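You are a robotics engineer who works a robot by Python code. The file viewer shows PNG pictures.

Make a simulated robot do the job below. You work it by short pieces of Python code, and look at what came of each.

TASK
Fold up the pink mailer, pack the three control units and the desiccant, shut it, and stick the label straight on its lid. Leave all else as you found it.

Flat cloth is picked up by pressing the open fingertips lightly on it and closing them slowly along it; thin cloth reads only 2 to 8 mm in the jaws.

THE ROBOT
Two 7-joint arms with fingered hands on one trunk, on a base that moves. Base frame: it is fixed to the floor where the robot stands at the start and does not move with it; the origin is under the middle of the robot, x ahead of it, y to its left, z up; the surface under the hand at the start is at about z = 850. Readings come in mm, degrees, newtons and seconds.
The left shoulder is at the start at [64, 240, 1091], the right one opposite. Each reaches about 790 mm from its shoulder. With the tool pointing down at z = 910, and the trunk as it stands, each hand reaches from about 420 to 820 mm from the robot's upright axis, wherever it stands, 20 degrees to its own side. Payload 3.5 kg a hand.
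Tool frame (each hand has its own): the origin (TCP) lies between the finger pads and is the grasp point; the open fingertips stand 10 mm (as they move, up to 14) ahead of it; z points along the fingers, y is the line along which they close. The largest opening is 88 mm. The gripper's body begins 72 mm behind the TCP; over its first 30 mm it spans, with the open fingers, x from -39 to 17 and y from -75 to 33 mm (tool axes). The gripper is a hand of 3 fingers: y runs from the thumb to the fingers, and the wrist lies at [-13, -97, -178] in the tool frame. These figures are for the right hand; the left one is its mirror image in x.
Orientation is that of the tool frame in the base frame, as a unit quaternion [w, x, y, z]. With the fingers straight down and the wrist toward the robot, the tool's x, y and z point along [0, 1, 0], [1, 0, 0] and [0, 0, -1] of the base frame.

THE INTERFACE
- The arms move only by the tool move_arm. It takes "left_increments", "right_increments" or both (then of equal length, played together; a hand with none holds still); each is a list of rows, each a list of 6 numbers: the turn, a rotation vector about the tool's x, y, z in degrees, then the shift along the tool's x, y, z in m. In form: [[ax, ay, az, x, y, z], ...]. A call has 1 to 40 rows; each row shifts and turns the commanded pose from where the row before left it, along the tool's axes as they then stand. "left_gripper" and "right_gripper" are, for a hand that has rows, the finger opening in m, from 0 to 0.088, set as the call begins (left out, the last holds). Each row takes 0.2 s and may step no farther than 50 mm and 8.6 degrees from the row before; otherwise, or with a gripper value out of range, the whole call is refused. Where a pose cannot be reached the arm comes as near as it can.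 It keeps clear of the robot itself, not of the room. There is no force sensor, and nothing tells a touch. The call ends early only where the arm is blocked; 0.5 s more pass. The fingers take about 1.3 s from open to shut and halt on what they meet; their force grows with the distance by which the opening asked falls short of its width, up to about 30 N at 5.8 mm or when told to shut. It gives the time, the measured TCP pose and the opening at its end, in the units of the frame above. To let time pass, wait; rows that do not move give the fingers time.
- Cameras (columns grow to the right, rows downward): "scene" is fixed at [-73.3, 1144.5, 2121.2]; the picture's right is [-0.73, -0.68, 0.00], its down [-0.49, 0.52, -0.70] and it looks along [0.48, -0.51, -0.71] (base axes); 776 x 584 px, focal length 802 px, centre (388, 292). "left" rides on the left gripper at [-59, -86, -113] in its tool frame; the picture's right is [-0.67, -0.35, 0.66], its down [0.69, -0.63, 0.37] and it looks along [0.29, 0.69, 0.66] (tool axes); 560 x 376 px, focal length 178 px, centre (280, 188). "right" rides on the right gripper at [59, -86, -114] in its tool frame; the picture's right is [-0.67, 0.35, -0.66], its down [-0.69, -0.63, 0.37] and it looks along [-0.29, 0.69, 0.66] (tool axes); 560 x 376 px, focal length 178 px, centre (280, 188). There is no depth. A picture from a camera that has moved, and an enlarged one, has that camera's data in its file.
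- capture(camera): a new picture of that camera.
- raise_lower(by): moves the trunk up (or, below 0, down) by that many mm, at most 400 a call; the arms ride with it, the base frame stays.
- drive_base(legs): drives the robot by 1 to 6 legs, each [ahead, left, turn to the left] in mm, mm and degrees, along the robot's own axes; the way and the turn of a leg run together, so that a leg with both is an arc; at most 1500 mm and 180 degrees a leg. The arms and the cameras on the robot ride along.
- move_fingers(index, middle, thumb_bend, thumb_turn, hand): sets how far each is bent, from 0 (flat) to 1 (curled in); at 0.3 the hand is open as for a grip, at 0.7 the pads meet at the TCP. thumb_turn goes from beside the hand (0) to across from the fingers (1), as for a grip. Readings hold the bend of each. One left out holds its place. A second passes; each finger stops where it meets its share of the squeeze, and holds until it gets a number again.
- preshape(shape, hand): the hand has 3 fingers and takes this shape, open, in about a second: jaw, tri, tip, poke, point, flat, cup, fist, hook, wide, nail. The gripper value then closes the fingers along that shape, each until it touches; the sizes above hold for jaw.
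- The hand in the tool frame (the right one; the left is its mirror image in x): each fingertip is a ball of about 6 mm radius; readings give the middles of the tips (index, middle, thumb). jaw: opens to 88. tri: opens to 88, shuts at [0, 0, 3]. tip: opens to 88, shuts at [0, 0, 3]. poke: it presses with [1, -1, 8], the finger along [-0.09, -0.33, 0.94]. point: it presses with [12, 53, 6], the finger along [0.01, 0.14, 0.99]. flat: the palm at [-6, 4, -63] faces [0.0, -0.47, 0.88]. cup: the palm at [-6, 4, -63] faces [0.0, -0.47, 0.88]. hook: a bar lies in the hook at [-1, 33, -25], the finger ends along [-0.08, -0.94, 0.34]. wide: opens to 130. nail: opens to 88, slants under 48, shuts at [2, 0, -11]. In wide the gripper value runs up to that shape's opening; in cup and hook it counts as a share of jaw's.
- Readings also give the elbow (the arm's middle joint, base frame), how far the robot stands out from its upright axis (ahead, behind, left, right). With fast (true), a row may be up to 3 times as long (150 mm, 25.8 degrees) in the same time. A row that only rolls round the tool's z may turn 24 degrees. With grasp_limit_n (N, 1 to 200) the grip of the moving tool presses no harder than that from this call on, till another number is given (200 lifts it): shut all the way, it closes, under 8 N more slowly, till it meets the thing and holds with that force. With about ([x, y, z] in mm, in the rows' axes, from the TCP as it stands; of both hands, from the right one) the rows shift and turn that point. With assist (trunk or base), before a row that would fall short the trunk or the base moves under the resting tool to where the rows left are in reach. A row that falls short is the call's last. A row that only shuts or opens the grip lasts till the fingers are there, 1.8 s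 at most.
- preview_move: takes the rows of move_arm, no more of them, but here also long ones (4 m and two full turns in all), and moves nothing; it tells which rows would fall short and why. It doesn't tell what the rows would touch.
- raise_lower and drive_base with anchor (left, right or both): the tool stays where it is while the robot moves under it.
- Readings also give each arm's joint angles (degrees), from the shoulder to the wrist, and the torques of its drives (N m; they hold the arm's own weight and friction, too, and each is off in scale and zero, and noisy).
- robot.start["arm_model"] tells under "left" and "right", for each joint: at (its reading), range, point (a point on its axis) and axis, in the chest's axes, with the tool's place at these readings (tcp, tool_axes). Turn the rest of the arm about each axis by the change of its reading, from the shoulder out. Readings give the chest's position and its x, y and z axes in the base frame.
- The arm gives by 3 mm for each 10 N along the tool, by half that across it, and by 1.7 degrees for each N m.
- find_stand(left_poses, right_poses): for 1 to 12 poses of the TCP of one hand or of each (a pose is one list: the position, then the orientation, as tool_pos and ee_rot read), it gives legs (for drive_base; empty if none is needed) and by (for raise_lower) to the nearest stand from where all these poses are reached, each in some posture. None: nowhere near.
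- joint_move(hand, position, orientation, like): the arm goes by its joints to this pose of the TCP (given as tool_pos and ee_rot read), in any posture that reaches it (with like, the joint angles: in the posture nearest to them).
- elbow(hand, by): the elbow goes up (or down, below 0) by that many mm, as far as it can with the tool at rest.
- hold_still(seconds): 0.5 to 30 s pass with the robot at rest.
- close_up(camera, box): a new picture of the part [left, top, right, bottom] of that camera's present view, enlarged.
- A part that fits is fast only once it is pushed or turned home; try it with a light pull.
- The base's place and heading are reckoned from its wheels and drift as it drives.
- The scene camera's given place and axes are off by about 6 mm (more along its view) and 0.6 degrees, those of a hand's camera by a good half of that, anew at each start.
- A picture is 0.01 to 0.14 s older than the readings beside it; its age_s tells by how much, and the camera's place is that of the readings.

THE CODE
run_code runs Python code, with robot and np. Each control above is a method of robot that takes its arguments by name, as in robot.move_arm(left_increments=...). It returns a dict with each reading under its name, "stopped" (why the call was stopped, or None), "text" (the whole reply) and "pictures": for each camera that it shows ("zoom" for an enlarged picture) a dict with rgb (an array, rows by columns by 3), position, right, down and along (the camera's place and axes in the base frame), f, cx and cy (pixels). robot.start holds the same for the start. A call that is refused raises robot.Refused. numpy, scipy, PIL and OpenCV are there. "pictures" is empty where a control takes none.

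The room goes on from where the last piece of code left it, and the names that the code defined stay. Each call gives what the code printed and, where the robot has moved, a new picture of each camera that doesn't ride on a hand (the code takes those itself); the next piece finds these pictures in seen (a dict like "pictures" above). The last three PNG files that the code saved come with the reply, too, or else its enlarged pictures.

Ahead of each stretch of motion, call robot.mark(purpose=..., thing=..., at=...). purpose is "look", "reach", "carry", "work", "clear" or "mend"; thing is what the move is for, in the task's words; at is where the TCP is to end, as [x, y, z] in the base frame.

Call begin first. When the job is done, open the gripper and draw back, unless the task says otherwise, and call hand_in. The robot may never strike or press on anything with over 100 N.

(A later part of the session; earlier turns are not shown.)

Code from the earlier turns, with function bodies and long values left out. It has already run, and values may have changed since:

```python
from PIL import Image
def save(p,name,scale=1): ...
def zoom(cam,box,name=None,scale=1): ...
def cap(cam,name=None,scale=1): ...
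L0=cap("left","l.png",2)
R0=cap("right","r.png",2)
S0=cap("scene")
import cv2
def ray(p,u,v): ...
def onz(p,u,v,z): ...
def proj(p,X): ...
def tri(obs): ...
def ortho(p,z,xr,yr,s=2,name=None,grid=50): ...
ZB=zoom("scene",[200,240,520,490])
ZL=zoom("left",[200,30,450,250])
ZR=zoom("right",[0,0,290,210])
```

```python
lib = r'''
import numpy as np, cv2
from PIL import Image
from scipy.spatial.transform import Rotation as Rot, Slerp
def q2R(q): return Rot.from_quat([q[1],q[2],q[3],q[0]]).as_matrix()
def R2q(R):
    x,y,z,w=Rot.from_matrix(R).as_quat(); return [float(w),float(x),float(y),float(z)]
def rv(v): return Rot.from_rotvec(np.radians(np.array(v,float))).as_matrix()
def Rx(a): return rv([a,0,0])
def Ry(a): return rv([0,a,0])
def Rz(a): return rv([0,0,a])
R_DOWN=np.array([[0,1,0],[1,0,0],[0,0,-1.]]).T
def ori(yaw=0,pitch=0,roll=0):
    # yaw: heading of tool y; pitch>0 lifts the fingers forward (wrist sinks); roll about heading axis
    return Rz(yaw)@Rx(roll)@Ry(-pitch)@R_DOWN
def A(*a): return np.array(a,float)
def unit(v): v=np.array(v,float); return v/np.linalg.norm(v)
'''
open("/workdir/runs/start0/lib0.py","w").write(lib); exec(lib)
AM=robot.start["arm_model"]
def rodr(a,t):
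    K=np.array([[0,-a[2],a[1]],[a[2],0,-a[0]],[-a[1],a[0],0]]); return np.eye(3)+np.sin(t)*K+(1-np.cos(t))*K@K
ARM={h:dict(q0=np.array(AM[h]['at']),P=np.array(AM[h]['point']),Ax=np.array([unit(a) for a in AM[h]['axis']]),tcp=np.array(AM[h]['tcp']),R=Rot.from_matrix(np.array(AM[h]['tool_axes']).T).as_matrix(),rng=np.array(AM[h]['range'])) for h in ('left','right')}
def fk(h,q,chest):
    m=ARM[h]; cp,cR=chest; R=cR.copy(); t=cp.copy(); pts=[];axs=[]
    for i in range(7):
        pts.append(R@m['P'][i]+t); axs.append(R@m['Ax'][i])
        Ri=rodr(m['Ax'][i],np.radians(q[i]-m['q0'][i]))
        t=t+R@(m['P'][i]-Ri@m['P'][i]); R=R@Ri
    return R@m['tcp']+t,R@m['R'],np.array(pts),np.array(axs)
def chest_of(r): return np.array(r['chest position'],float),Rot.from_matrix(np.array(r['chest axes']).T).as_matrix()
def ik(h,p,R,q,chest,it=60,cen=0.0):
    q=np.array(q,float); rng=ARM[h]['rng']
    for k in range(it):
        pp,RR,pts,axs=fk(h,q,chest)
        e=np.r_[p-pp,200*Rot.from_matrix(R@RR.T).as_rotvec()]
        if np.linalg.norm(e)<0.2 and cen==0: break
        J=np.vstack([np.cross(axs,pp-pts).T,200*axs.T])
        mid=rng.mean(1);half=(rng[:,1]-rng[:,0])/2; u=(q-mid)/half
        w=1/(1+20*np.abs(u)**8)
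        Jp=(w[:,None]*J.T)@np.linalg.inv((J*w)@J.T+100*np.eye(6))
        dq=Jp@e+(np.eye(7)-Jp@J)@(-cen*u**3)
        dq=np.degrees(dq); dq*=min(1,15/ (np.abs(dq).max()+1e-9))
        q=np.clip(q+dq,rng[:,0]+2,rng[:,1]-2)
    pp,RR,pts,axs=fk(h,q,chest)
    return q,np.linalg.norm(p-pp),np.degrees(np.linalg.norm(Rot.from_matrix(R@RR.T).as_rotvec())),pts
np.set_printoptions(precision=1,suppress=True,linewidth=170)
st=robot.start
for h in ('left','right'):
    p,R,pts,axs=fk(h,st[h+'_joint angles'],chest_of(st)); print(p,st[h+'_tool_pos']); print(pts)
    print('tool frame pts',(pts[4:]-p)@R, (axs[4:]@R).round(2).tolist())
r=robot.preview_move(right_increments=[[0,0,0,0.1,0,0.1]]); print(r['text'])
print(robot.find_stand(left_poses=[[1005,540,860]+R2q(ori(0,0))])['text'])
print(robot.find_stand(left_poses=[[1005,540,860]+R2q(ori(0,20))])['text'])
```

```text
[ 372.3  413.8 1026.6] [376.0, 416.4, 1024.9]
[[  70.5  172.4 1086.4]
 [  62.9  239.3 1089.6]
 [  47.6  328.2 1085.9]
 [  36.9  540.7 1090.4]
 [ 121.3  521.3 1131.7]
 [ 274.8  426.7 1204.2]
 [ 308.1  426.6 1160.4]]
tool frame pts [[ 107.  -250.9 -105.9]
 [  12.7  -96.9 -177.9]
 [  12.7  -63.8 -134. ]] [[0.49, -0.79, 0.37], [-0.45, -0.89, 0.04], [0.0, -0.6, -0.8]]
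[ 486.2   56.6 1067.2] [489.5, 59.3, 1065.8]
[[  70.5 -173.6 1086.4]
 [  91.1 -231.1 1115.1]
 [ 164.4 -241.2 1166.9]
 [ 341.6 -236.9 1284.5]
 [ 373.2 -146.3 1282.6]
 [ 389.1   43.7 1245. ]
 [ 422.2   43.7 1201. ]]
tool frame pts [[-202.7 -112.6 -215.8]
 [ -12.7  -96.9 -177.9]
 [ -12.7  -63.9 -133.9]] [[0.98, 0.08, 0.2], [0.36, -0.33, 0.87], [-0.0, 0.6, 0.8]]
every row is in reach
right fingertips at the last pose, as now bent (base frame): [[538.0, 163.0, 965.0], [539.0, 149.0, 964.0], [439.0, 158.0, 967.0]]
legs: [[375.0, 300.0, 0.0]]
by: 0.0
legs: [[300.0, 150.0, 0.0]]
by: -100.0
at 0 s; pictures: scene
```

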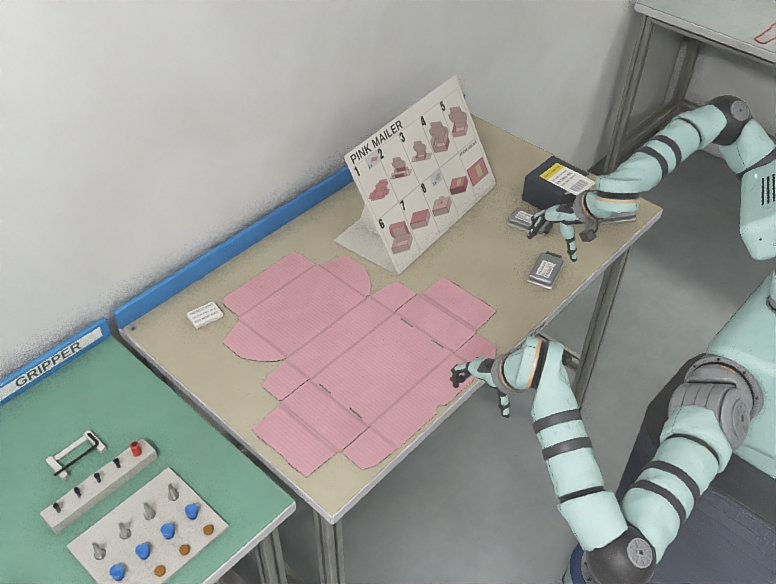

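```python
def pose(r,h): return np.array(r[h+'_tool_pos'],float),q2R(r[h+'_ee_rot'])
def tips(r,h):
    p,R=pose(r,h); return p+np.array(r[h+'_fingertips'])@R.T
def draw_pts(p,pts,name,scale=1.5,labels=None):
    im=cv2.resize(p['rgb'],None,fx=scale,fy=scale,interpolation=cv2.INTER_CUBIC)
    for i,uv in enumerate(proj(p,np.array(pts))*scale):
        cv2.drawMarker(im,(int(uv[0]),int(uv[1])),(255,0,0),cv2.MARKER_CROSS,12,1)
        cv2.putText(im,str(labels[i] if labels else i),(int(uv[0])+5,int(uv[1])-5),0,0.5,(255,0,0),1)
    Image.fromarray(im).save(name)
ZHR=zoom("scene",[515,165,645,265]); ZHL=zoom("scene",[440,320,570,420])
ZRR=zoom("right",[210,130,450,300])
draw_pts(ZHR,np.vstack([tips(st,'right'),R0['position']]),"c1.png")
draw_pts(ZHL,np.vstack([tips(st,'left'),L0['position']]),"c2.png")
draw_pts(ZRR,tips(st,'right'),"c3.png",2)
```

```text
at 0 s; pictures: c1.png, c2.png, c3.png
```

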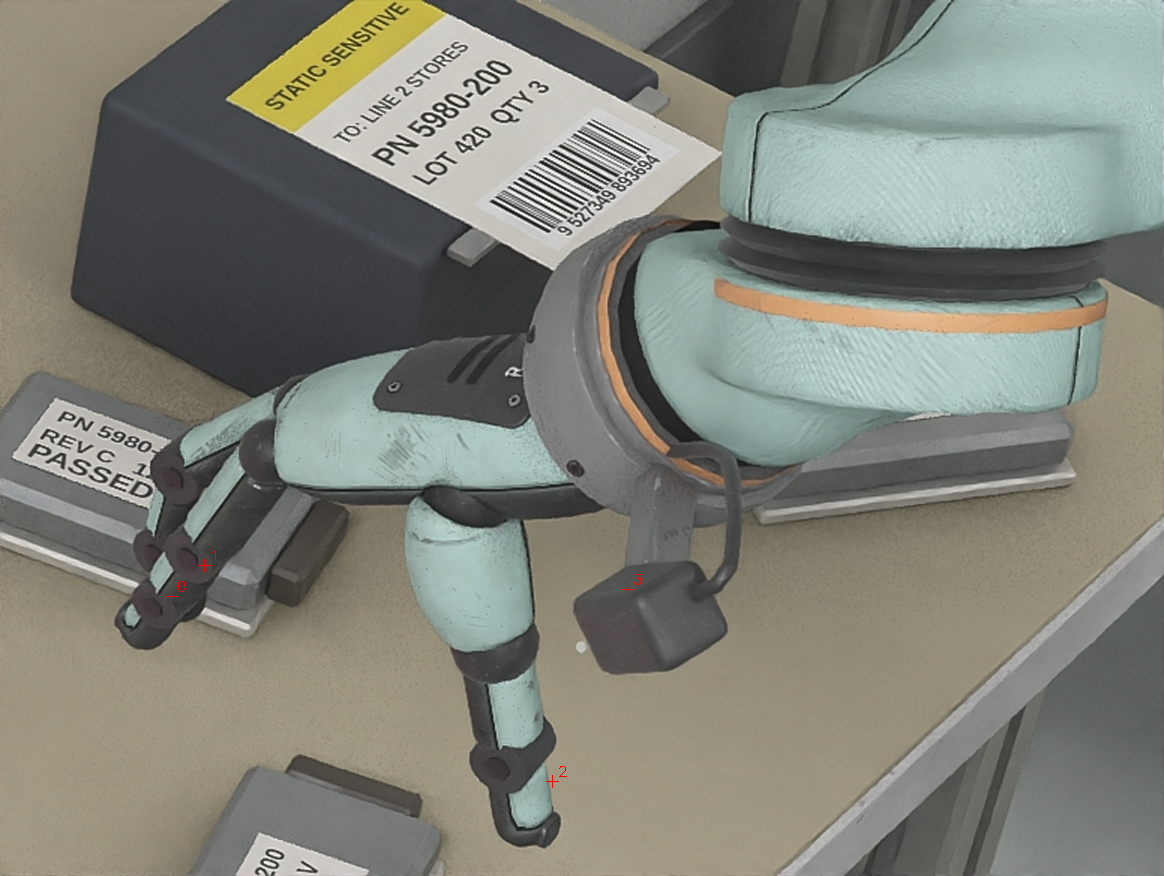

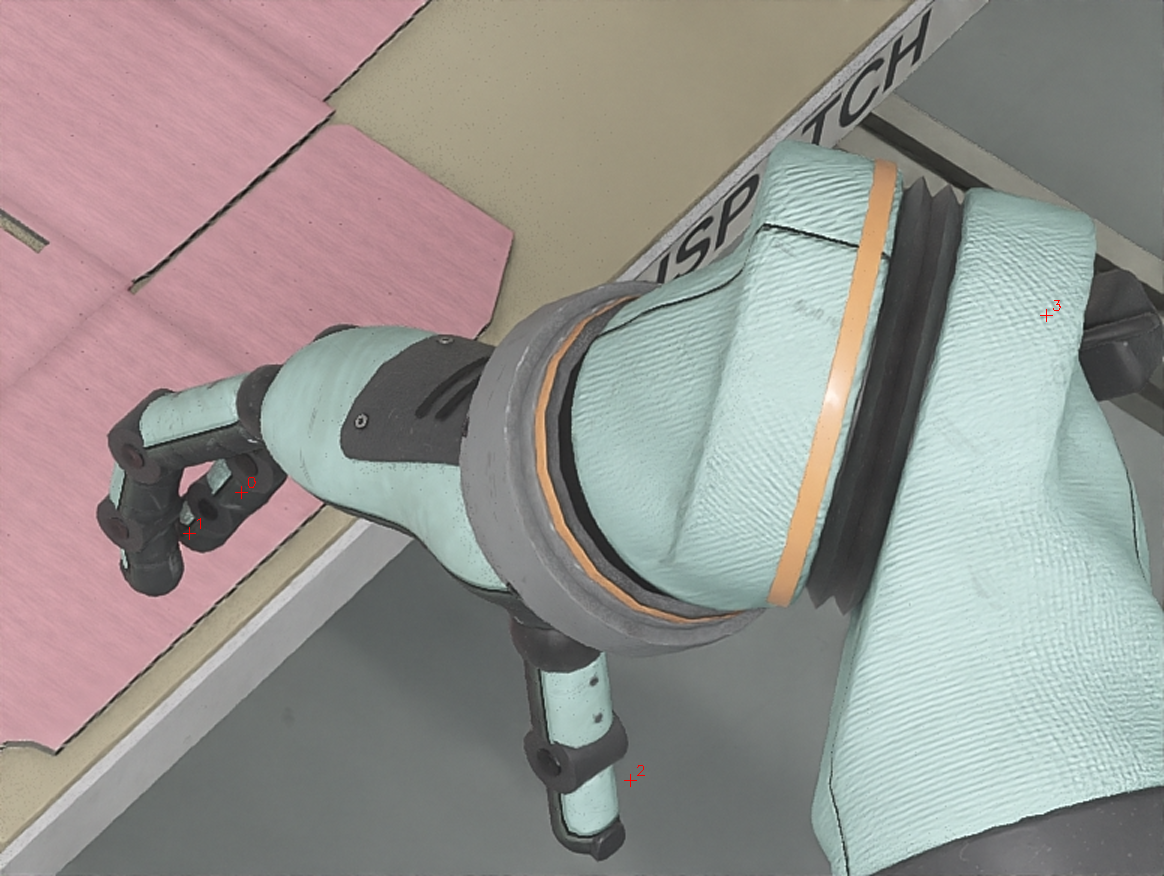

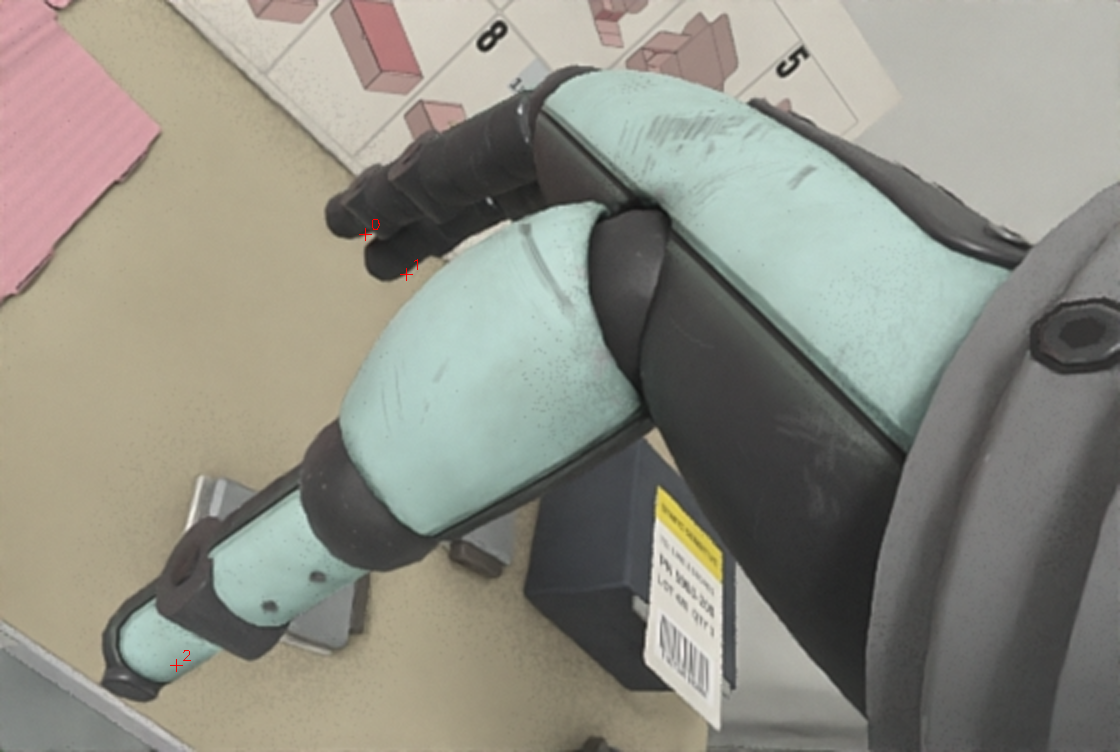

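```python
pR,RR=pose(st,'right')
def onplane(p,u,v,P0,n):
    o,d=ray(p,u,v); return o+d*((P0-o)@n)/(d@n)
for nm,(u,v),xx in [('iMCP',(268,450),10),('iPIP',(205,540),8),('iDIP',(170,592),6),('itip',(143,626),5.2),('mPIP',(192,462),-11),('tbase',(465,505),5),('tMCP',(497,660),2),('tIP',(513,752),1),('ttip',(523,820),0.4),('flange',(640,370),-13),('j6',(910,240),-13),('cam',(650,617),66)]:
    X=onplane(ZHR,(u+29)/1.5,(v-34)/1.5,pR+RR[:,0]*xx,RR[:,0]); print(nm,(X-pR)@RR)
ZLL=zoom("left",[200,140,380,300])
draw_pts(ZLL,tips(st,'left'),"c3.png",2)
ZD=zoom("scene",[170,285,240,340],"c1.png")
ZU=zoom("scene",[495,140,660,295],"c2.png",1.5)
```

```text
iMCP [ 10.   23.1 -68.1]
iPIP [  8.   35.8 -33.8]
iDIP [  6.   43.4 -12.8]
itip [ 5.2 49.2  1.3]
mPIP [-11.  53. -35.]
tbase [  5.  -23.2 -76. ]
tMCP [  2.  -36.8 -37.9]
tIP [  1.  -44.7 -15.1]
ttip [  0.4 -50.2   2.2]
flange [ -13.   -47.4 -115.8]
j6 [ -13.   -98.3 -177.2]
cam [  66.   -98.6 -127.7]
at 0 s; pictures: c3.png, c1.png, c2.png
```

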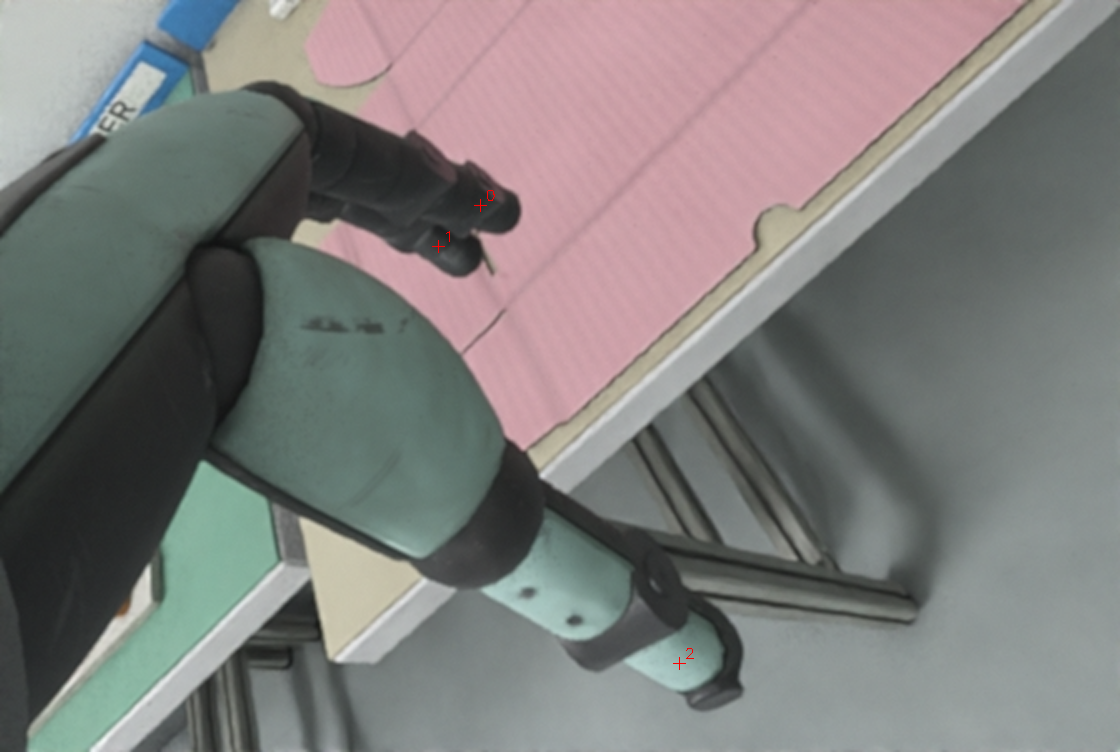

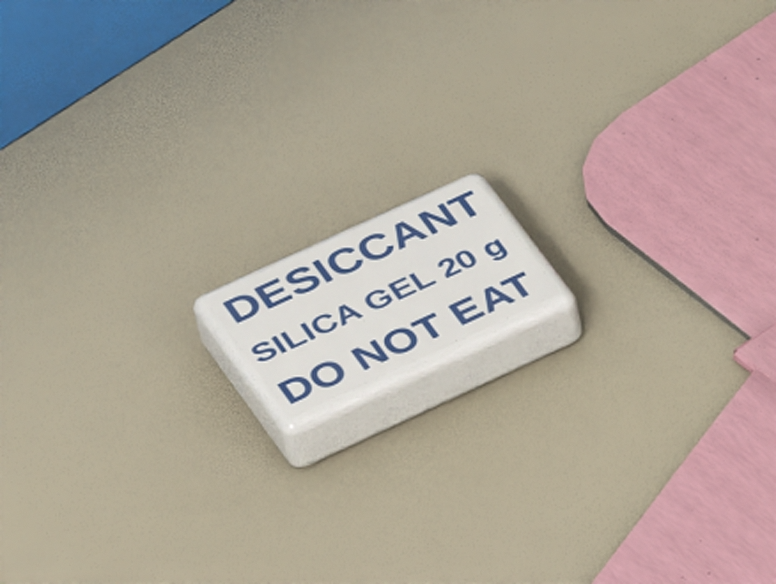

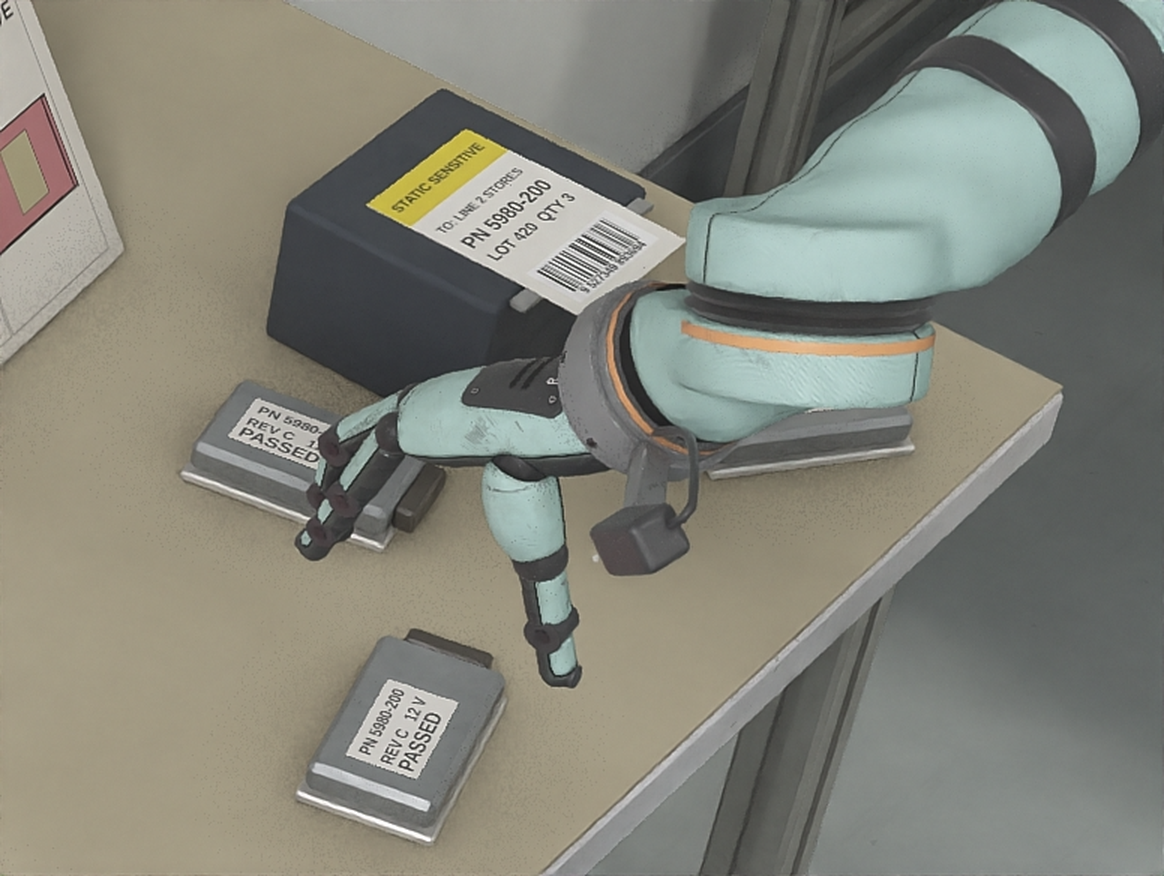

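```python
from scipy.optimize import least_squares
XR=(440,1060); YR=(80,720)
ZB2=zoom("scene",[200,235,520,490])
def feat_img(im):
    g=cv2.cvtColor(im,cv2.COLOR_RGB2LAB).astype(np.float32)
    return np.dstack([g[...,0],g[...,1]*2])
TPL=ortho(ZB2,852,XR,YR,2,grid=0)
FEAT=np.array([(687,514),(600,514),(687,271),(600,271),(497,393),(488,515),(560,520),(560,266),(728,520),(728,266),(802,512),(802,273),(958,508),(958,277),(567,675),(720,675),(567,112),(720,112),(562,192),(725,192),(562,595),(725,595),(503,193),(503,594),(783,192),(783,594),(932,210),(932,575),(1030,500),(1030,285)],float)
def match(p,dx=0,dy=0,z=852,win=16,srch=16,thr=0.75,show=None):
    im=ortho(p,z,(XR[0]+dx,XR[1]+dx),(YR[0]+dy,YR[1]+dy),2,grid=0)
    a=feat_img(im); t=feat_img(cv2.GaussianBlur(TPL,(0,0),1.5)); out={}
    for i,(x,y) in enumerate(FEAT):
        r=int((XR[1]-x)*2);c=int((YR[1]-y)*2);w=win*2;s=srch*2
        if r-w-s<0 or c-w-s<0: continue
        T=t[r-w:r+w+1,c-w:c+w+1]; S=a[r-w-s:r+w+s+1,c-w-s:c+w+s+1]
        if S.shape[:2]!=(2*(w+s)+1,)*2: continue
        m=cv2.matchTemplate(S,T,cv2.TM_CCOEFF_NORMED); _,mx,_,(cc,rr)=cv2.minMaxLoc(m)
        if mx<thr or cc in (0,2*s) or rr in(0,2*s): continue
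        if (im[r-s+rr-w:r-s+rr+w,c-s+cc-w:c-s+cc+w].max(2)<40).mean()>0.03: continue
        ddc=0.5*(m[rr,cc-1]-m[rr,cc+1])/(m[rr,cc-1]-2*mx+m[rr,cc+1]); ddr=0.5*(m[rr-1,cc]-m[rr+1,cc])/(m[rr-1,cc]-2*mx+m[rr+1,cc])
        X=A(x+dx-(rr+ddr-s)/2,y+dy-(cc+ddc-s)/2,z); out[i]=(proj(p,X),X,mx)
        cv2.circle(im,(c-s+cc,r-s+rr),6,(0,0,255),1)
    if show: Image.fromarray(im).save(show)
    return out
mL=match(ZL); mR=match(ZR)
for m in (mL,mR):
    for i,(uv,X,mx) in m.items(): print(i,FEAT[i],X[:2]-FEAT[i],round(mx,2))
    print()
```

```text
2 [687. 271.] [-8.2 -7.6] 0.91
3 [600. 271.] [-6.1 -8.5] 0.94
4 [497. 393.] [ -4.3 -11.4] 0.9
5 [488. 515.] [ -5.4 -14.7] 0.95
6 [560. 520.] [ -6.4 -12.7] 0.88
7 [560. 266.] [-5.1 -8.4] 0.9
10 [802. 512.] [-11.7  -9.9] 0.77
12 [958. 508.] [-15.6  -9.6] 0.87
13 [958. 277.] [-13.2  -6. ] 0.92
18 [562. 192.] [-4.9 -8.2] 0.93
19 [725. 192.] [-7.6 -6.7] 0.86
22 [503. 193.] [-3.6 -9. ] 0.97
24 [783. 192.] [-8.6 -5.9] 0.96
26 [932. 210.] [-11.   -4.7] 0.95
27 [932. 575.] [-12.5  -9.8] 0.87

2 [687. 271.] [-5.1 -2.5] 0.87
3 [600. 271.] [-4.1 -4. ] 0.87
7 [560. 266.] [-3.7 -4.9] 0.88
9 [728. 266.] [-5.1 -3. ] 0.86
11 [802. 273.] [-6.3 -2.3] 0.8
12 [958. 508.] [-13.9  -0.1] 0.91
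13 [958. 277.] [-8.9  0.5] 0.84
18 [562. 192.] [-2.7 -6.4] 0.84
19 [725. 192.] [-4.  -3.3] 0.77
22 [503. 193.] [-2.5 -6.6] 0.78
24 [783. 192.] [-3.5 -2.1] 0.82
26 [932. 210.] [-6.1  0.7] 0.88
at 0 s; pictures: 027_zoom.png
```

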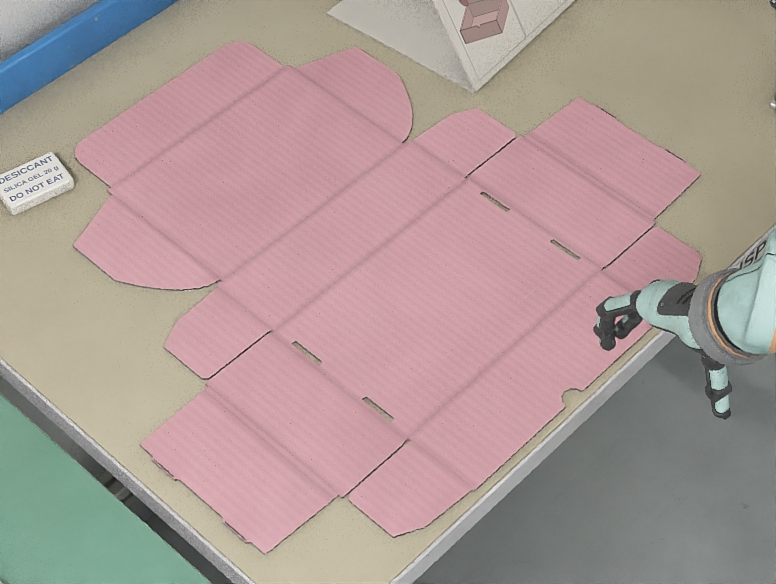

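```python
def axesM(p):
    return Rot.from_matrix(np.array([p['right'],p['down'],p['along']]).T).as_matrix()
def corr(p,c,G=None):
    M=axesM(p); P=np.array(p['position'],float)+M@c[:3]; M=M@rv(c[3:6])
    if G is not None:
        Rg=Rz(G[2]); P=Rg@(P-A(550,380,0))+A(550+G[0],380+G[1],0); M=Rg@M
    q=dict(p); q.update(position=P,right=M[:,0],down=M[:,1],along=M[:,2]); return q
FUV=proj(ZB2,np.c_[FEAT,np.full(len(FEAT),852.)])
tR=tips(st,'right'); tL=tips(st,'left')
# (camera, picture, pixel, point, sigma px, epoch)
TIPOBS=[('scene',ZHR,A(143,624)/1.5,tR[0],2.5,0),('scene',ZHR,A(522,819)/1.5,tR[2],2.5,0),('scene',ZHL,A(152,566)/1.5,tL[1],3,0),('scene',ZHL,A(210,521)/1.5,tL[0],4,0),('scene',ZHL,A(590,826)/1.5,tL[2],3,0),
('right',ZRR,A(346,215)/2,tR[0],2,0),('right',ZRR,A(388,259)/2,tR[1],2,0),('right',ZRR,A(140,658)/2,tR[2],3.5,0),
('left',ZLL,A(498,211)/2,tL[0],2,0),('left',ZLL,A(458,254)/2,tL[1],2,0),('left',ZLL,A(706,662)/2,tL[2],3.5,0)]
FOBS=[('left',ZL,mL,0),('right',ZR,mR,0)]
def unpack(x): return dict(scene=x[0:6],left=x[6:12],right=x[12:18]),x[18],{0:None,1:x[19:22]}
def resid(x,verbose=False):
    C,zt,G=unpack(x); r=[]
    for cam,p,uv,X,s,ep in TIPOBS:
        e=(proj(corr(p,C[cam],G[ep] if cam=='scene' else None),X)-uv); r+=list(e/s)
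        if verbose: print(cam,e)
    for cam,p,m,ep in FOBS:
        sc=corr(ZB2,C['scene'],G[ep]); pc=corr(p,C[cam]); es=[]
        for i,(uv,_,mx) in m.items():
            X=onz(sc,*FUV[i],zt); o,d=ray(pc,*uv); Y=o+d*(zt-o[2])/d[2]; dist=np.linalg.norm(X-o)
            e=(proj(pc,X)-uv)/p['f']*dist; es.append(e); r+=list(e/(0.4+dist/800))
        if verbose: print(cam,'feat rms',np.sqrt((np.array(es)**2).mean()),len(es))
    r+=list(C['scene']/A(6,6,12,.6,.6,.6))+list(C['left']/A(3.5,3.5,6,.35,.35,.35))+list(C['right']/A(3.5,3.5,6,.35,.35,.35))+[(zt-852)/8]+list(x[19:22]/A(20,20,2))
    return np.array(r)
x0=np.zeros(22);x0[18]=852
sol=least_squares(resid,x0,loss='soft_l1'); resid(sol.x,True); CAL,ZT,GG=unpack(sol.x)
np.set_printoptions(precision=2); print(CAL,ZT, np.sqrt(np.diag(np.linalg.inv(sol.jac.T@sol.jac))))
sc=corr(ZB2,CAL['scene']); print(np.array([onz(sc,*uv,ZT) for uv in FUV[:6]]))
```

```text
scene [2.  3.2]
scene [ 3.  -0.5]
scene [-0.2 -0.2]
scene [-4.  3.]
scene [ 0.6 -5. ]
right [0.2 1.1]
right [-0.  -0.8]
right [ 2.7 -4. ]
left [0.3 1.4]
left [-0.4  0.1]
left [-1.8 -1.5]
left feat rms 0.5034871661101693 15
right feat rms 0.5535926010433324 12
{'scene': array([-0.24, -4.36,  5.15,  0.01,  0.28, -0.54]), 'left': array([-4.69, -1.66, -4.46,  0.05,  0.22,  0.02]), 'right': array([ 3.84,  3.51,  2.64, -0.15,  0.22,  0.44])} 852.8472816012885 [ 3.94  4.14  5.41  0.15  0.16  0.14  0.75  0.84  1.23  0.17  0.14  0.12  0.95  0.8   1.43  0.13  0.23  0.17  1.43 20.   20.    2.  ]
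[[683.37 503.99 852.85]
 [596.87 503.39 852.85]
 [685.21 260.26 852.85]
 [598.59 259.54 852.85]
 [495.13 381.27 852.85]
 [485.37 503.62 852.85]]
at 0 s; pictures: none, as the robot has not moved
```

```python
np.set_printoptions(precision=1)
def ortho_f(p,O,ex,ey,xr,yr,s=2,name=None,grid=20):
    xs=np.arange(xr[1],xr[0],-1/s); ys=np.arange(yr[1],yr[0],-1/s)
    Y,X=np.meshgrid(ys,xs); P=O+X[...,None]*ex+Y[...,None]*ey
    uv=proj(p,P).astype(np.float32)
    im=cv2.remap(p["rgb"],uv[...,0]-0.5,uv[...,1]-0.5,cv2.INTER_CUBIC)
    if grid:
        for x in range(int(np.ceil(xr[0]/grid))*grid,int(xr[1]),grid):
            r=int((xr[1]-x)*s); cv2.putText(im,str(x),(2,r+4),0,0.4,(0,0,255),1)
            for y in range(int(np.ceil(yr[0]/grid))*grid,int(yr[1]),grid):
                c=int((yr[1]-y)*s); cv2.drawMarker(im,(c,r),(0,0,255),cv2.MARKER_CROSS,5,1)
        for y in range(int(np.ceil(yr[0]/grid))*grid,int(yr[1]),grid):
            c=int((yr[1]-y)*s); cv2.putText(im,str(y),(c-12,12),0,0.4,(0,0,255),1)
    if name: Image.fromarray(im).save(name)
    return im
Rb=Rz(0.43); O=A(641,381.8,ZT)
p1=corr(zoom("scene",[240,350,420,485]),CAL['scene'])
p2=corr(zoom("scene",[215,245,395,380]),CAL['scene'])
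ortho_f(p1,O,Rb[:,0],Rb[:,1],(-180,170),(60,320),4,"o0.png")
ortho_f(p2,O,Rb[:,0],Rb[:,1],(70,410),(-60,220),4,"o1.png");
```

```text
at 0 s; pictures: o0.png, o1.png
```

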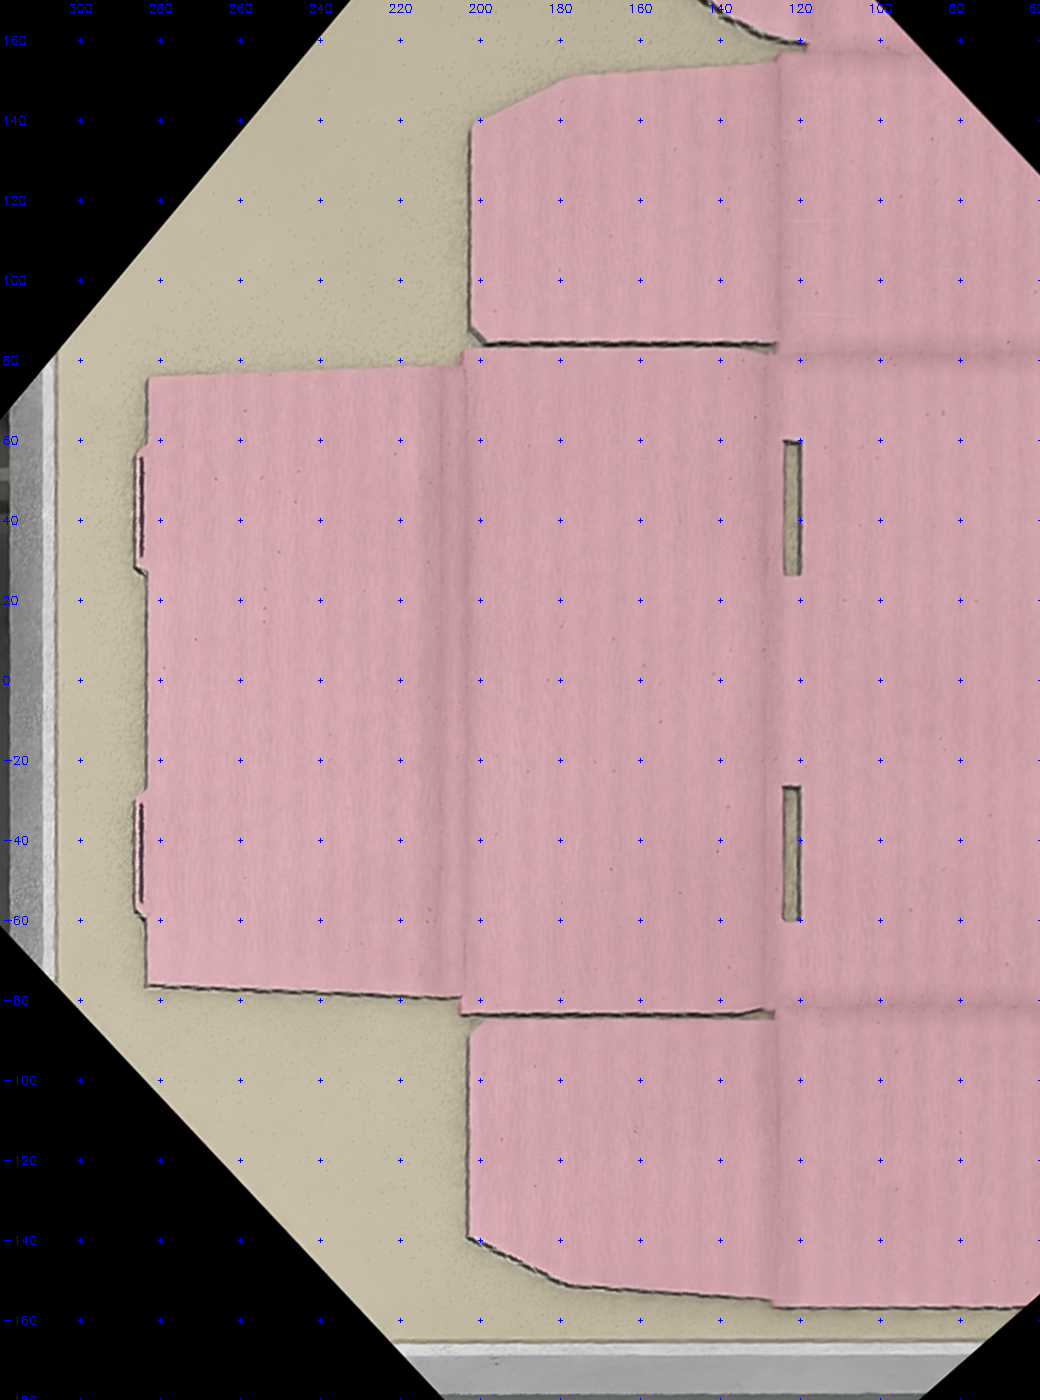

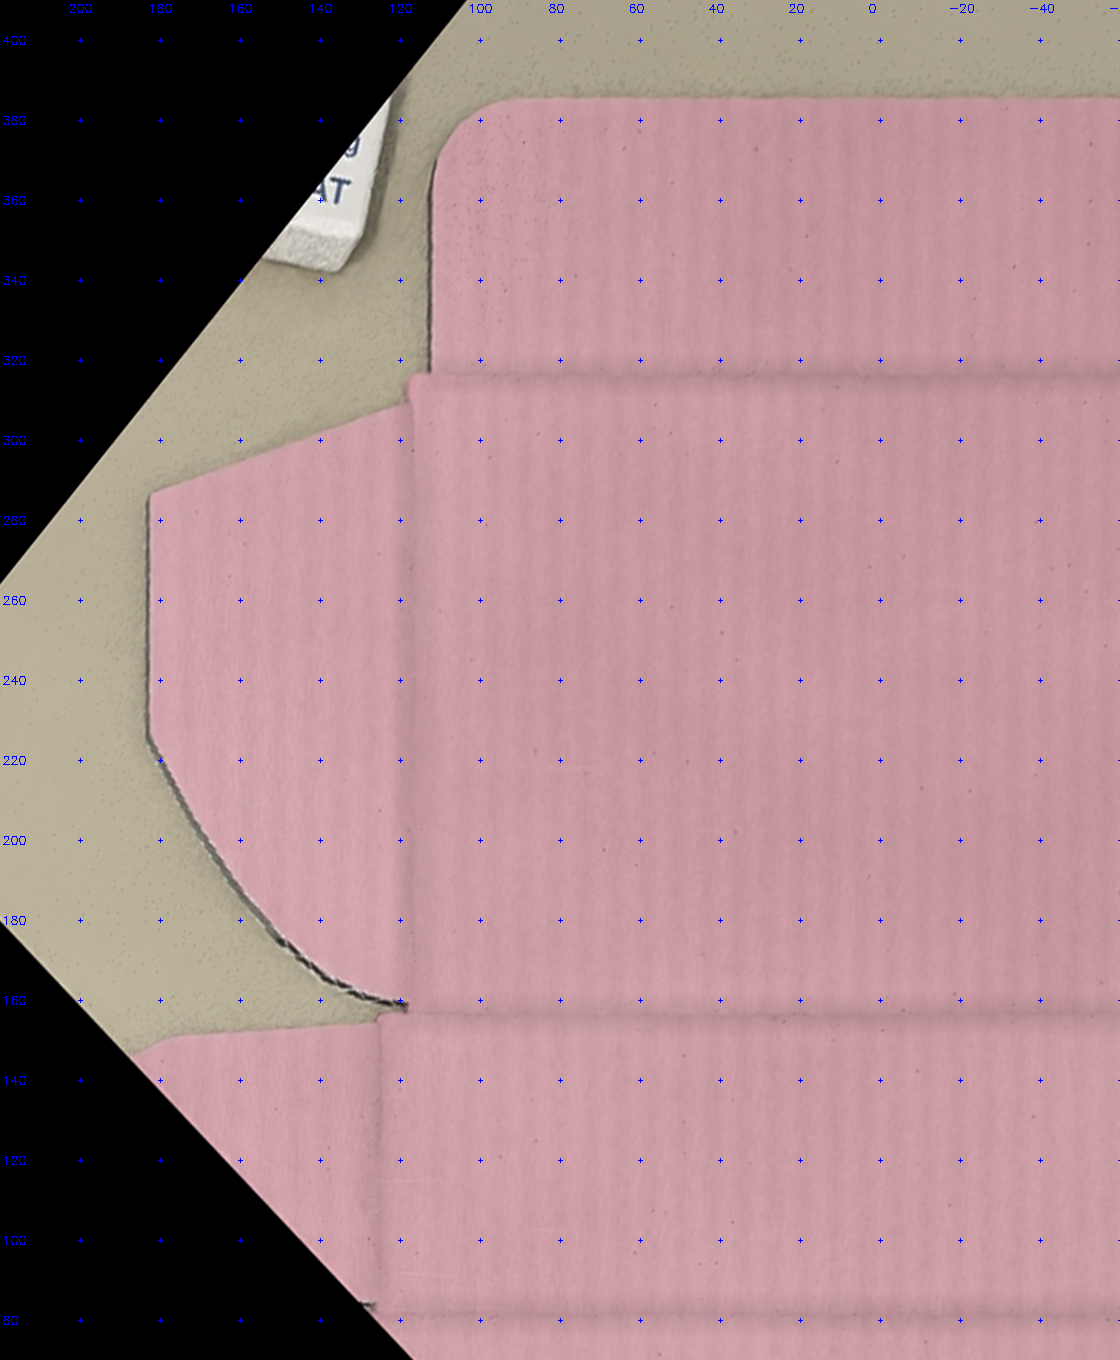

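```python
def fr(z,y):
    z=unit(z); y=np.array(y,float); y=unit(y-z*(y@z)); return np.array([np.cross(y,z),y,z]).T
def hs(h,yaw,down=0,roll=0):
    # 'handshake': tool z has heading yaw (given for the left hand, mirrored for the right), dips by down; roll 0: camera up; -90: palm up; +90: palm down
    z=Rz(yaw)@Ry(down)@A(1,0,0); y=Rz(yaw)@Ry(down)@Rx(roll)@A(0,1,0)
    if h=='right': z=z*A(1,-1,1); y=y*A(1,-1,1)
    return fr(z,y)
def mir(R): return fr(R[:,2]*A(1,-1,1),R[:,1]*A(1,-1,1))
FT={'left':A(2,49.7,3),'right':A(-2,49.7,3)}
C=A(511,382,853)
def at(h,X,R,pt=None):
    pt=FT[h] if pt is None else pt
    return np.array(X,float)-R@pt,R
keyL=[at('left',C+A(195,115,8),hs('left',-75,10,-90)),at('left',C+A(89,115,113),hs('left',-75,0,0)),at('left',C+A(22,115,97),hs('left',-75,0,10)),
 at('left',C+A(92,185,45),hs('left',-60,20,0)),at('left',C+A(25,125,45),hs('left',-75,20,0)),at('left',C+A(-140,90,-12),hs('left',-65,5,0)),at('left',C+A(-45,90,48),hs('left',-55,15,0)),
 at('left',C+A(-92,185,45),hs('left',-55,15,0)),at('left',C+A(-62,195,-12),hs('left',-55,10,0)),(C+A(0,124,30),ori(-90)),(C+A(0,160,130),ori(-90,30)),(C+A(0,30,9),ori(-80))]
keyR=[(A(613,360,862),ori(30)),(C+A(-28,-22,9),ori(30)),(C+A(-28,-22,9),Ry(-15)@ori(30))]+[(C+(p-C)*A(1,-1,1),mir(R)) for p,R in keyL[3:]]
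def PL(ks): return [[float(v) for v in p]+R2q(R) for p,R in ks]
print(robot.find_stand(left_poses=PL(keyL),right_poses=PL(keyR))['text'])
ch0=chest_of(st)
def bestik(h,p,R,chest,n=25,seed=0):
    rs=np.random.RandomState(seed); out=[]
    for k in range(n):
        q=ARM[h]['rng'][:,0]+rs.rand(7)*(ARM[h]['rng'][:,1]-ARM[h]['rng'][:,0]); q[3]=90
        q,e,ea,pts=ik(h,p,R,q,chest,40,0.3); q,e,ea,pts=ik(h,p,R,q,chest,20,0)
        if e<1 and ea<1: out.append((np.min(np.minimum(q-ARM[h]['rng'][:,0],ARM[h]['rng'][:,1]-q)),q,pts[3]))
    out.sort(key=lambda a:-a[0]); return out
for bx in (0,60):
  print('base x',bx)
  ch=(ch0[0]+A(bx,382,0),ch0[1])
  for i,(p,R) in enumerate(keyL):
    o=bestik('left',p,R,ch,10)
    print(i,'wrist',p+R@A(13,-97,-178),len(o),[ (round(a[0]),a[1].round(),a[2].round()) for a in o[:1]])
```

```text
legs: [[150.0, 375.0, 0.0]]
by: 100.0
base x 0
0 wrist [ 655.8  641.7 1036.9] 7 [(42, array([ 90.,  42., -78.,  44., -66.,  71., -89.]), array([ 380.,  711., 1078.]))]
1 wrist [411.5 633.9 955. ] 7 [(27, array([ 24.,  25.,  -6., 117.,  62., -40.,  82.]), array([177., 732., 822.]))]
2 wrist [348.5 634.9 913.7] 7 [(19, array([ 11.,  24.,  -8., 125.,  66., -28.,  60.]), array([102., 739., 809.]))]
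3 wrist [389.  644.2 949.6] 4 [(23, array([ 20.,  19.,  -1., 121.,  43., -60.,  91.]), array([150., 712., 806.]))]
4 wrist [349.3 637.  949.6] 8 [(15, array([ 14.,  25.,  -6., 129.,  56., -59.,  84.]), array([120., 741., 812.]))]
5 wrist [161.4 574.3 845.8] 7 [(7, array([-29.,  11., -23., 137.,  51., -17.,  41.]), array([-113.,  658.,  847.]))]
6 wrist [243.9 533.4 937.2] 2 [(2, array([ -4.,   2., -25., 142.,   6., -57., 100.]), array([ 14., 622., 789.]))]
7 wrist [196.9 628.4 934.2] 0 []
8 wrist [225.5 640.4 861.6] 6 [(9, array([ -18.,    4.,   -2.,  135., -147.,   34., -141.]), array([-57., 640., 812.]))]
9 wrist [ 524.  603. 1061.] 5 [(47, array([ 78.,  61., -63.,  97., -90.,  71., 115.]), array([ 324.,  810., 1069.]))]
10 wrist [ 524.   715.  1088.7] 5 [(51, array([ 59.,  65., -34.,  93., -67.,  77.,  96.]), array([ 276.,  849., 1032.]))]
11 wrist [ 507.   509.8 1040. ] 5 [(47, array([ 68.,  41., -48.,  97., 104., -80.,   2.]), array([345., 741., 986.]))]
base x 60
0 wrist [ 655.8  641.7 1036.9] 7 [(71, array([ 84.,  55., -73.,  73., -74.,  61., -71.]), array([ 407.,  780., 1077.]))]
1 wrist [411.5 633.9 955. ] 8 [(15, array([ 15.,  22.,  -5., 129.,  59., -44.,  85.]), array([184., 728., 807.]))]
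2 wrist [348.5 634.9 913.7] 7 [(9, array([  0.,  24.,  -9., 135.,  64., -28.,  59.]), array([102., 738., 809.]))]
3 wrist [389.  644.2 949.6] 4 [(12, array([ 10.,  18.,  -1., 132.,  42., -62.,  92.]), array([155., 714., 798.]))]
4 wrist [349.3 637.  949.6] 8 [(4, array([  3.,  23.,  -5., 140.,  55., -61.,  83.]), array([121., 735., 806.]))]
5 wrist [161.4 574.3 845.8] 7 [(4, array([ -37.,   22.,  -31.,  140., -136.,    1., -143.]), array([-90., 706., 891.]))]
6 wrist [243.9 533.4 937.2] 0 []
7 wrist [196.9 628.4 934.2] 0 []
8 wrist [225.5 640.4 861.6] 5 [(3, array([-30.,  14.,  -9., 141.,  43., -20.,  59.]), array([-59., 682., 855.]))]
9 wrist [ 524.  603. 1061.] 3 [(32, array([ 59.,  58., -40., 112., 120., -85.,  -9.]), array([ 352.,  826., 1004.]))]
10 wrist [ 524.   715.  1088.7] 5 [(35, array([ 48.,  70., -24., 109., -67.,  72., 103.]), array([ 294.,  875., 1022.]))]
11 wrist [ 507.   509.8 1040. ] 6 [(32, array([ 69.,  48., -54., 112., 100., -73.,  12.]), array([ 395.,  772., 1004.]))]
at 0 s; pictures: scene
```

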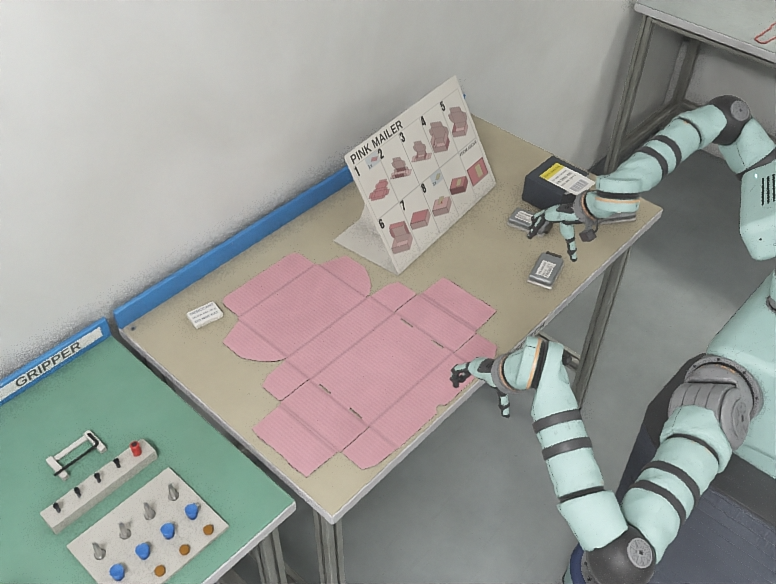

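```python
lib2 = r'''
def ang(Ra,Rb): return np.degrees(np.linalg.norm(Rot.from_matrix(Ra.T@Rb).as_rotvec()))
def lerp(a,b,t):
    return a[0]+(b[0]-a[0])*t, a[1]@Rot.from_rotvec(Rot.from_matrix(a[1].T@b[1]).as_rotvec()*t).as_matrix()
def to_rows(start,poses):
    rows=[];p,R=start
    for P,Q in poses:
        rows.append([float(v) for v in np.r_[np.degrees(Rot.from_matrix(R.T@Q).as_rotvec()),R.T@(P-p)/1000]]); p,R=P,Q
    return rows
def timed(start,wps,v=40,w=7.5,n=None,smooth=0.35,ease=True):
    # wps: (p,R) or (p,R,v); returns one pose for each row
    pts=[start];T=[0.]
    for wp in wps:
        vv=wp[2] if len(wp)>2 else v; a=pts[-1]; b=(np.array(wp[0],float),wp[1])
        T.append(T[-1]+max(np.linalg.norm(b[0]-a[0])/vv,ang(a[1],b[1])/(wp[3] if len(wp)>3 else w),1e-3)); pts.append(b)
    T=np.array(T)
    def f(t):
        t=min(max(t,0),T[-1]); i=min(np.searchsorted(T,t,side='right')-1,len(T)-2)
        return lerp(pts[i],pts[i+1],(t-T[i])/(T[i+1]-T[i]))
    m=int(np.ceil(T[-1]+(1 if ease and T[-1]>2 else 0))) if n is None else n
    m=max(m,1); wts=np.ones(m)
    if ease and m>2: wts[0]=wts[-1]=0.5
    ts=np.cumsum(wts)/wts.sum()*T[-1]; out=[]
    for k,t in enumerate(ts):
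        c=f(t); s=min(smooth*2,t,T[-1]-t)
        if s>1e-6: c=lerp(c,lerp(f(t-s),f(t+s),0.5),0.5)
        out.append(c)
    return out
'''
open("lib2.py","w").write(lib2); exec(lib2)
CMD={h:(pose(st,h)[0],R_DOWN.copy()) for h in ('left','right')}
def prev(h,poses,shift=A(0,0,0),start=None,verbose=True):
    ps=[(np.array(p[0])-shift,p[1]) for p in poses]
    r=robot.preview_move(**{h+'_increments':to_rows(start or CMD[h],ps)})
    if verbose: print(r['text'])
    return r
def arcB(th,r=110,y=112,off=7):  # back wall finger point
    t=np.radians(th); return C+A(81.7+r*np.cos(t)+off*np.sin(t),y,r*np.sin(t)-off*np.cos(t))
def arcF(th,r=58,y=95,off=8):
    t=np.radians(th); return C+A(-81.7-r*np.cos(t)-off*np.sin(t),y,r*np.sin(t)-off*np.cos(t))
def arcS(th,r=62,x=-62,off=8):
    t=np.radians(th); return C+A(x,128+r*np.cos(t)+off*np.sin(t),r*np.sin(t)-off*np.cos(t))
P1=[at('left',C+A(120,300,120),hs('left',-60,25,0)),at('left',C+A(180,215,30),hs('left',-75,10,-75)),at('left',C+A(195,115,12),hs('left',-75,10,-75))]+[at('left',arcB(t),hs('left',-75,5,min(t-90,10))) for t in (30,60,90,120)]
P2=[at('left',C+A(92,185,45),hs('left',-75,20,0)),at('left',C+A(25,125,45),hs('left',-80,20,0)),at('left',C+A(-100,150,60),hs('left',-80,20,0)),at('left',C+A(-180,110,0),hs('left',-75,5,0))]+[at('left',arcF(t),hs('left',-70,10,0)) for t in (0,45,90,120)]
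P3=[at('left',C+A(-92,185,45),hs('left',-75,15,0)),at('left',C+A(-25,125,45),hs('left',-80,15,0)),at('left',C+A(-105,190,20),hs('left',-70,10,0)),at('left',arcS(-3),hs('left',-60,5,0)),at('left',arcS(45),hs('left',-60,15,20)),at('left',arcS(90),hs('left',-60,25,45)),at('left',C+A(0,135,125),ori(-90,30)),at('left',C+A(0,80,85),ori(-90,10)),(C+A(0,124,30),ori(-90))]
for sh in (A(0,382,0),A(40,382,0),A(60,382,100),A(100,382,100),A(-80,382,60)):
    print('=====',sh); prev('left',P1+P2+P3,sh)
```

```text
===== [  0. 382.   0.]
left hand would fall short: row 10, 11, 12, 13, 14, 16 (row 10: joint 4 at its end (1 is at the shoulder); short by 33.0 mm and 0.0 degrees; another posture of the arm reaches the last pose; with assist the robot looks for a place from which the rows are in reach)
left fingertips at the last pose, as now bent (base frame): [[504.0, 74.0, 883.0], [518.0, 73.0, 882.0], [509.0, 173.0, 884.0]]
===== [ 40. 382.   0.]
left hand would fall short: row 10, 11, 12, 13, 14, 15, 16, 17, 18 (row 10: joint 4 at its end (1 is at the shoulder); short by 73.0 mm and 0.0 degrees; another posture of the arm reaches the last pose; with assist the robot looks for a place from which the rows are in reach)
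left fingertips at the last pose, as now bent (base frame): [[464.0, 74.0, 883.0], [478.0, 73.0, 882.0], [469.0, 173.0, 884.0]]
===== [ 60. 382. 100.]
every row is in reach
left fingertips at the last pose, as now bent (base frame): [[444.0, 74.0, 783.0], [458.0, 73.0, 782.0], [449.0, 173.0, 784.0]]
===== [100. 382. 100.]
every row is in reach
left fingertips at the last pose, as now bent (base frame): [[404.0, 74.0, 783.0], [418.0, 73.0, 782.0], [409.0, 173.0, 784.0]]
===== [-80. 382.  60.]
left hand would fall short: row 2, 3 (row 2: the arm is stretched; short by 13.0 mm and 7.0 degrees; another posture of the arm reaches the last pose; with assist the robot looks for a place from which the rows are in reach)
left fingertips at the last pose, as now bent (base frame): [[584.0, 74.0, 823.0], [598.0, 73.0, 822.0], [589.0, 173.0, 824.0]]
at 0 s; pictures: scene
```

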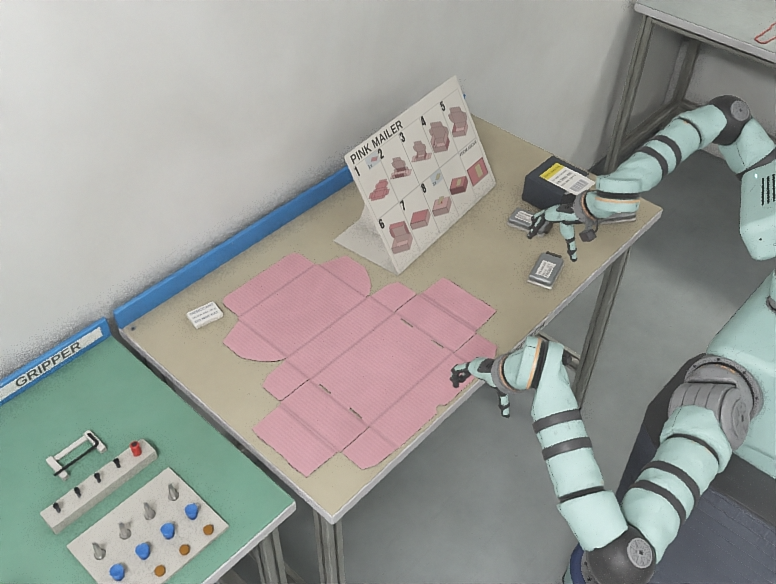

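```python
for sh in (A(0,382,100),A(20,382,100),A(-20,382,80),A(-30,382,120)):
    print('=====',sh); r=prev('left',P1+P2+P3,sh)
for h in ('left','right'):
    print(robot.preview_move(**{h+'_increments':[[0,0,0,0,0,0.001]]})['text'], tips(st,h))
    print(robot.preview_move(**{h+'_increments':[[0,0,0,0,0.2,0]]})['text'])
    print(robot.preview_move(**{h+'_increments':[[0,0,30,0,0.1,0]]})['text'])
print(r.keys())
```

```text
===== [  0. 382. 100.]
every row is in reach
left fingertips at the last pose, as now bent (base frame): [[504.0, 74.0, 783.0], [518.0, 73.0, 782.0], [509.0, 173.0, 784.0]]
===== [ 20. 382. 100.]
every row is in reach
left fingertips at the last pose, as now bent (base frame): [[484.0, 74.0, 783.0], [498.0, 73.0, 782.0], [489.0, 173.0, 784.0]]
===== [-20. 382.  80.]
every row is in reach
left fingertips at the last pose, as now bent (base frame): [[524.0, 74.0, 803.0], [538.0, 73.0, 802.0], [529.0, 173.0, 804.0]]
===== [-30. 382. 120.]
every row is in reach
left fingertips at the last pose, as now bent (base frame): [[534.0, 74.0, 763.0], [548.0, 73.0, 762.0], [539.0, 173.0, 764.0]]
every row is in reach
left fingertips at the last pose, as now bent (base frame): [[423.0, 410.0, 1024.0], [424.0, 424.0, 1023.0], [324.0, 416.0, 1025.0]] [[ 425.1  411.1 1022.2]
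 [ 426.4  425.5 1021.6]
 [ 325.5  416.  1024.1]]
every row is in reach
left fingertips at the last pose, as now bent (base frame): [[623.0, 410.0, 1025.0], [624.0, 424.0, 1024.0], [524.0, 415.0, 1026.0]]
every row is in reach
left fingertips at the last pose, as now bent (base frame): [[514.0, 387.0, 1025.0], [522.0, 398.0, 1024.0], [431.0, 440.0, 1026.0]]
every row is in reach
right fingertips at the last pose, as now bent (base frame): [[538.0, 63.0, 1064.0], [539.0, 49.0, 1063.0], [439.0, 58.0, 1066.0]] [[ 538.7   64.5 1062.9]
 [ 539.8   50.  1062.6]
 [ 439.3   59.7 1065. ]]
every row is in reach
right fingertips at the last pose, as now bent (base frame): [[738.0, 63.0, 1065.0], [739.0, 49.0, 1064.0], [639.0, 58.0, 1066.0]]
every row is in reach
right fingertips at the last pose, as now bent (base frame): [[634.0, 38.0, 1065.0], [628.0, 25.0, 1064.0], [545.0, 83.0, 1066.0]]
dict_keys(['stopped', 'text', 'every row is in reach', 'left fingertips at the last pose, as now bent (base frame)', 'pictures'])
at 0 s; pictures: scene
```

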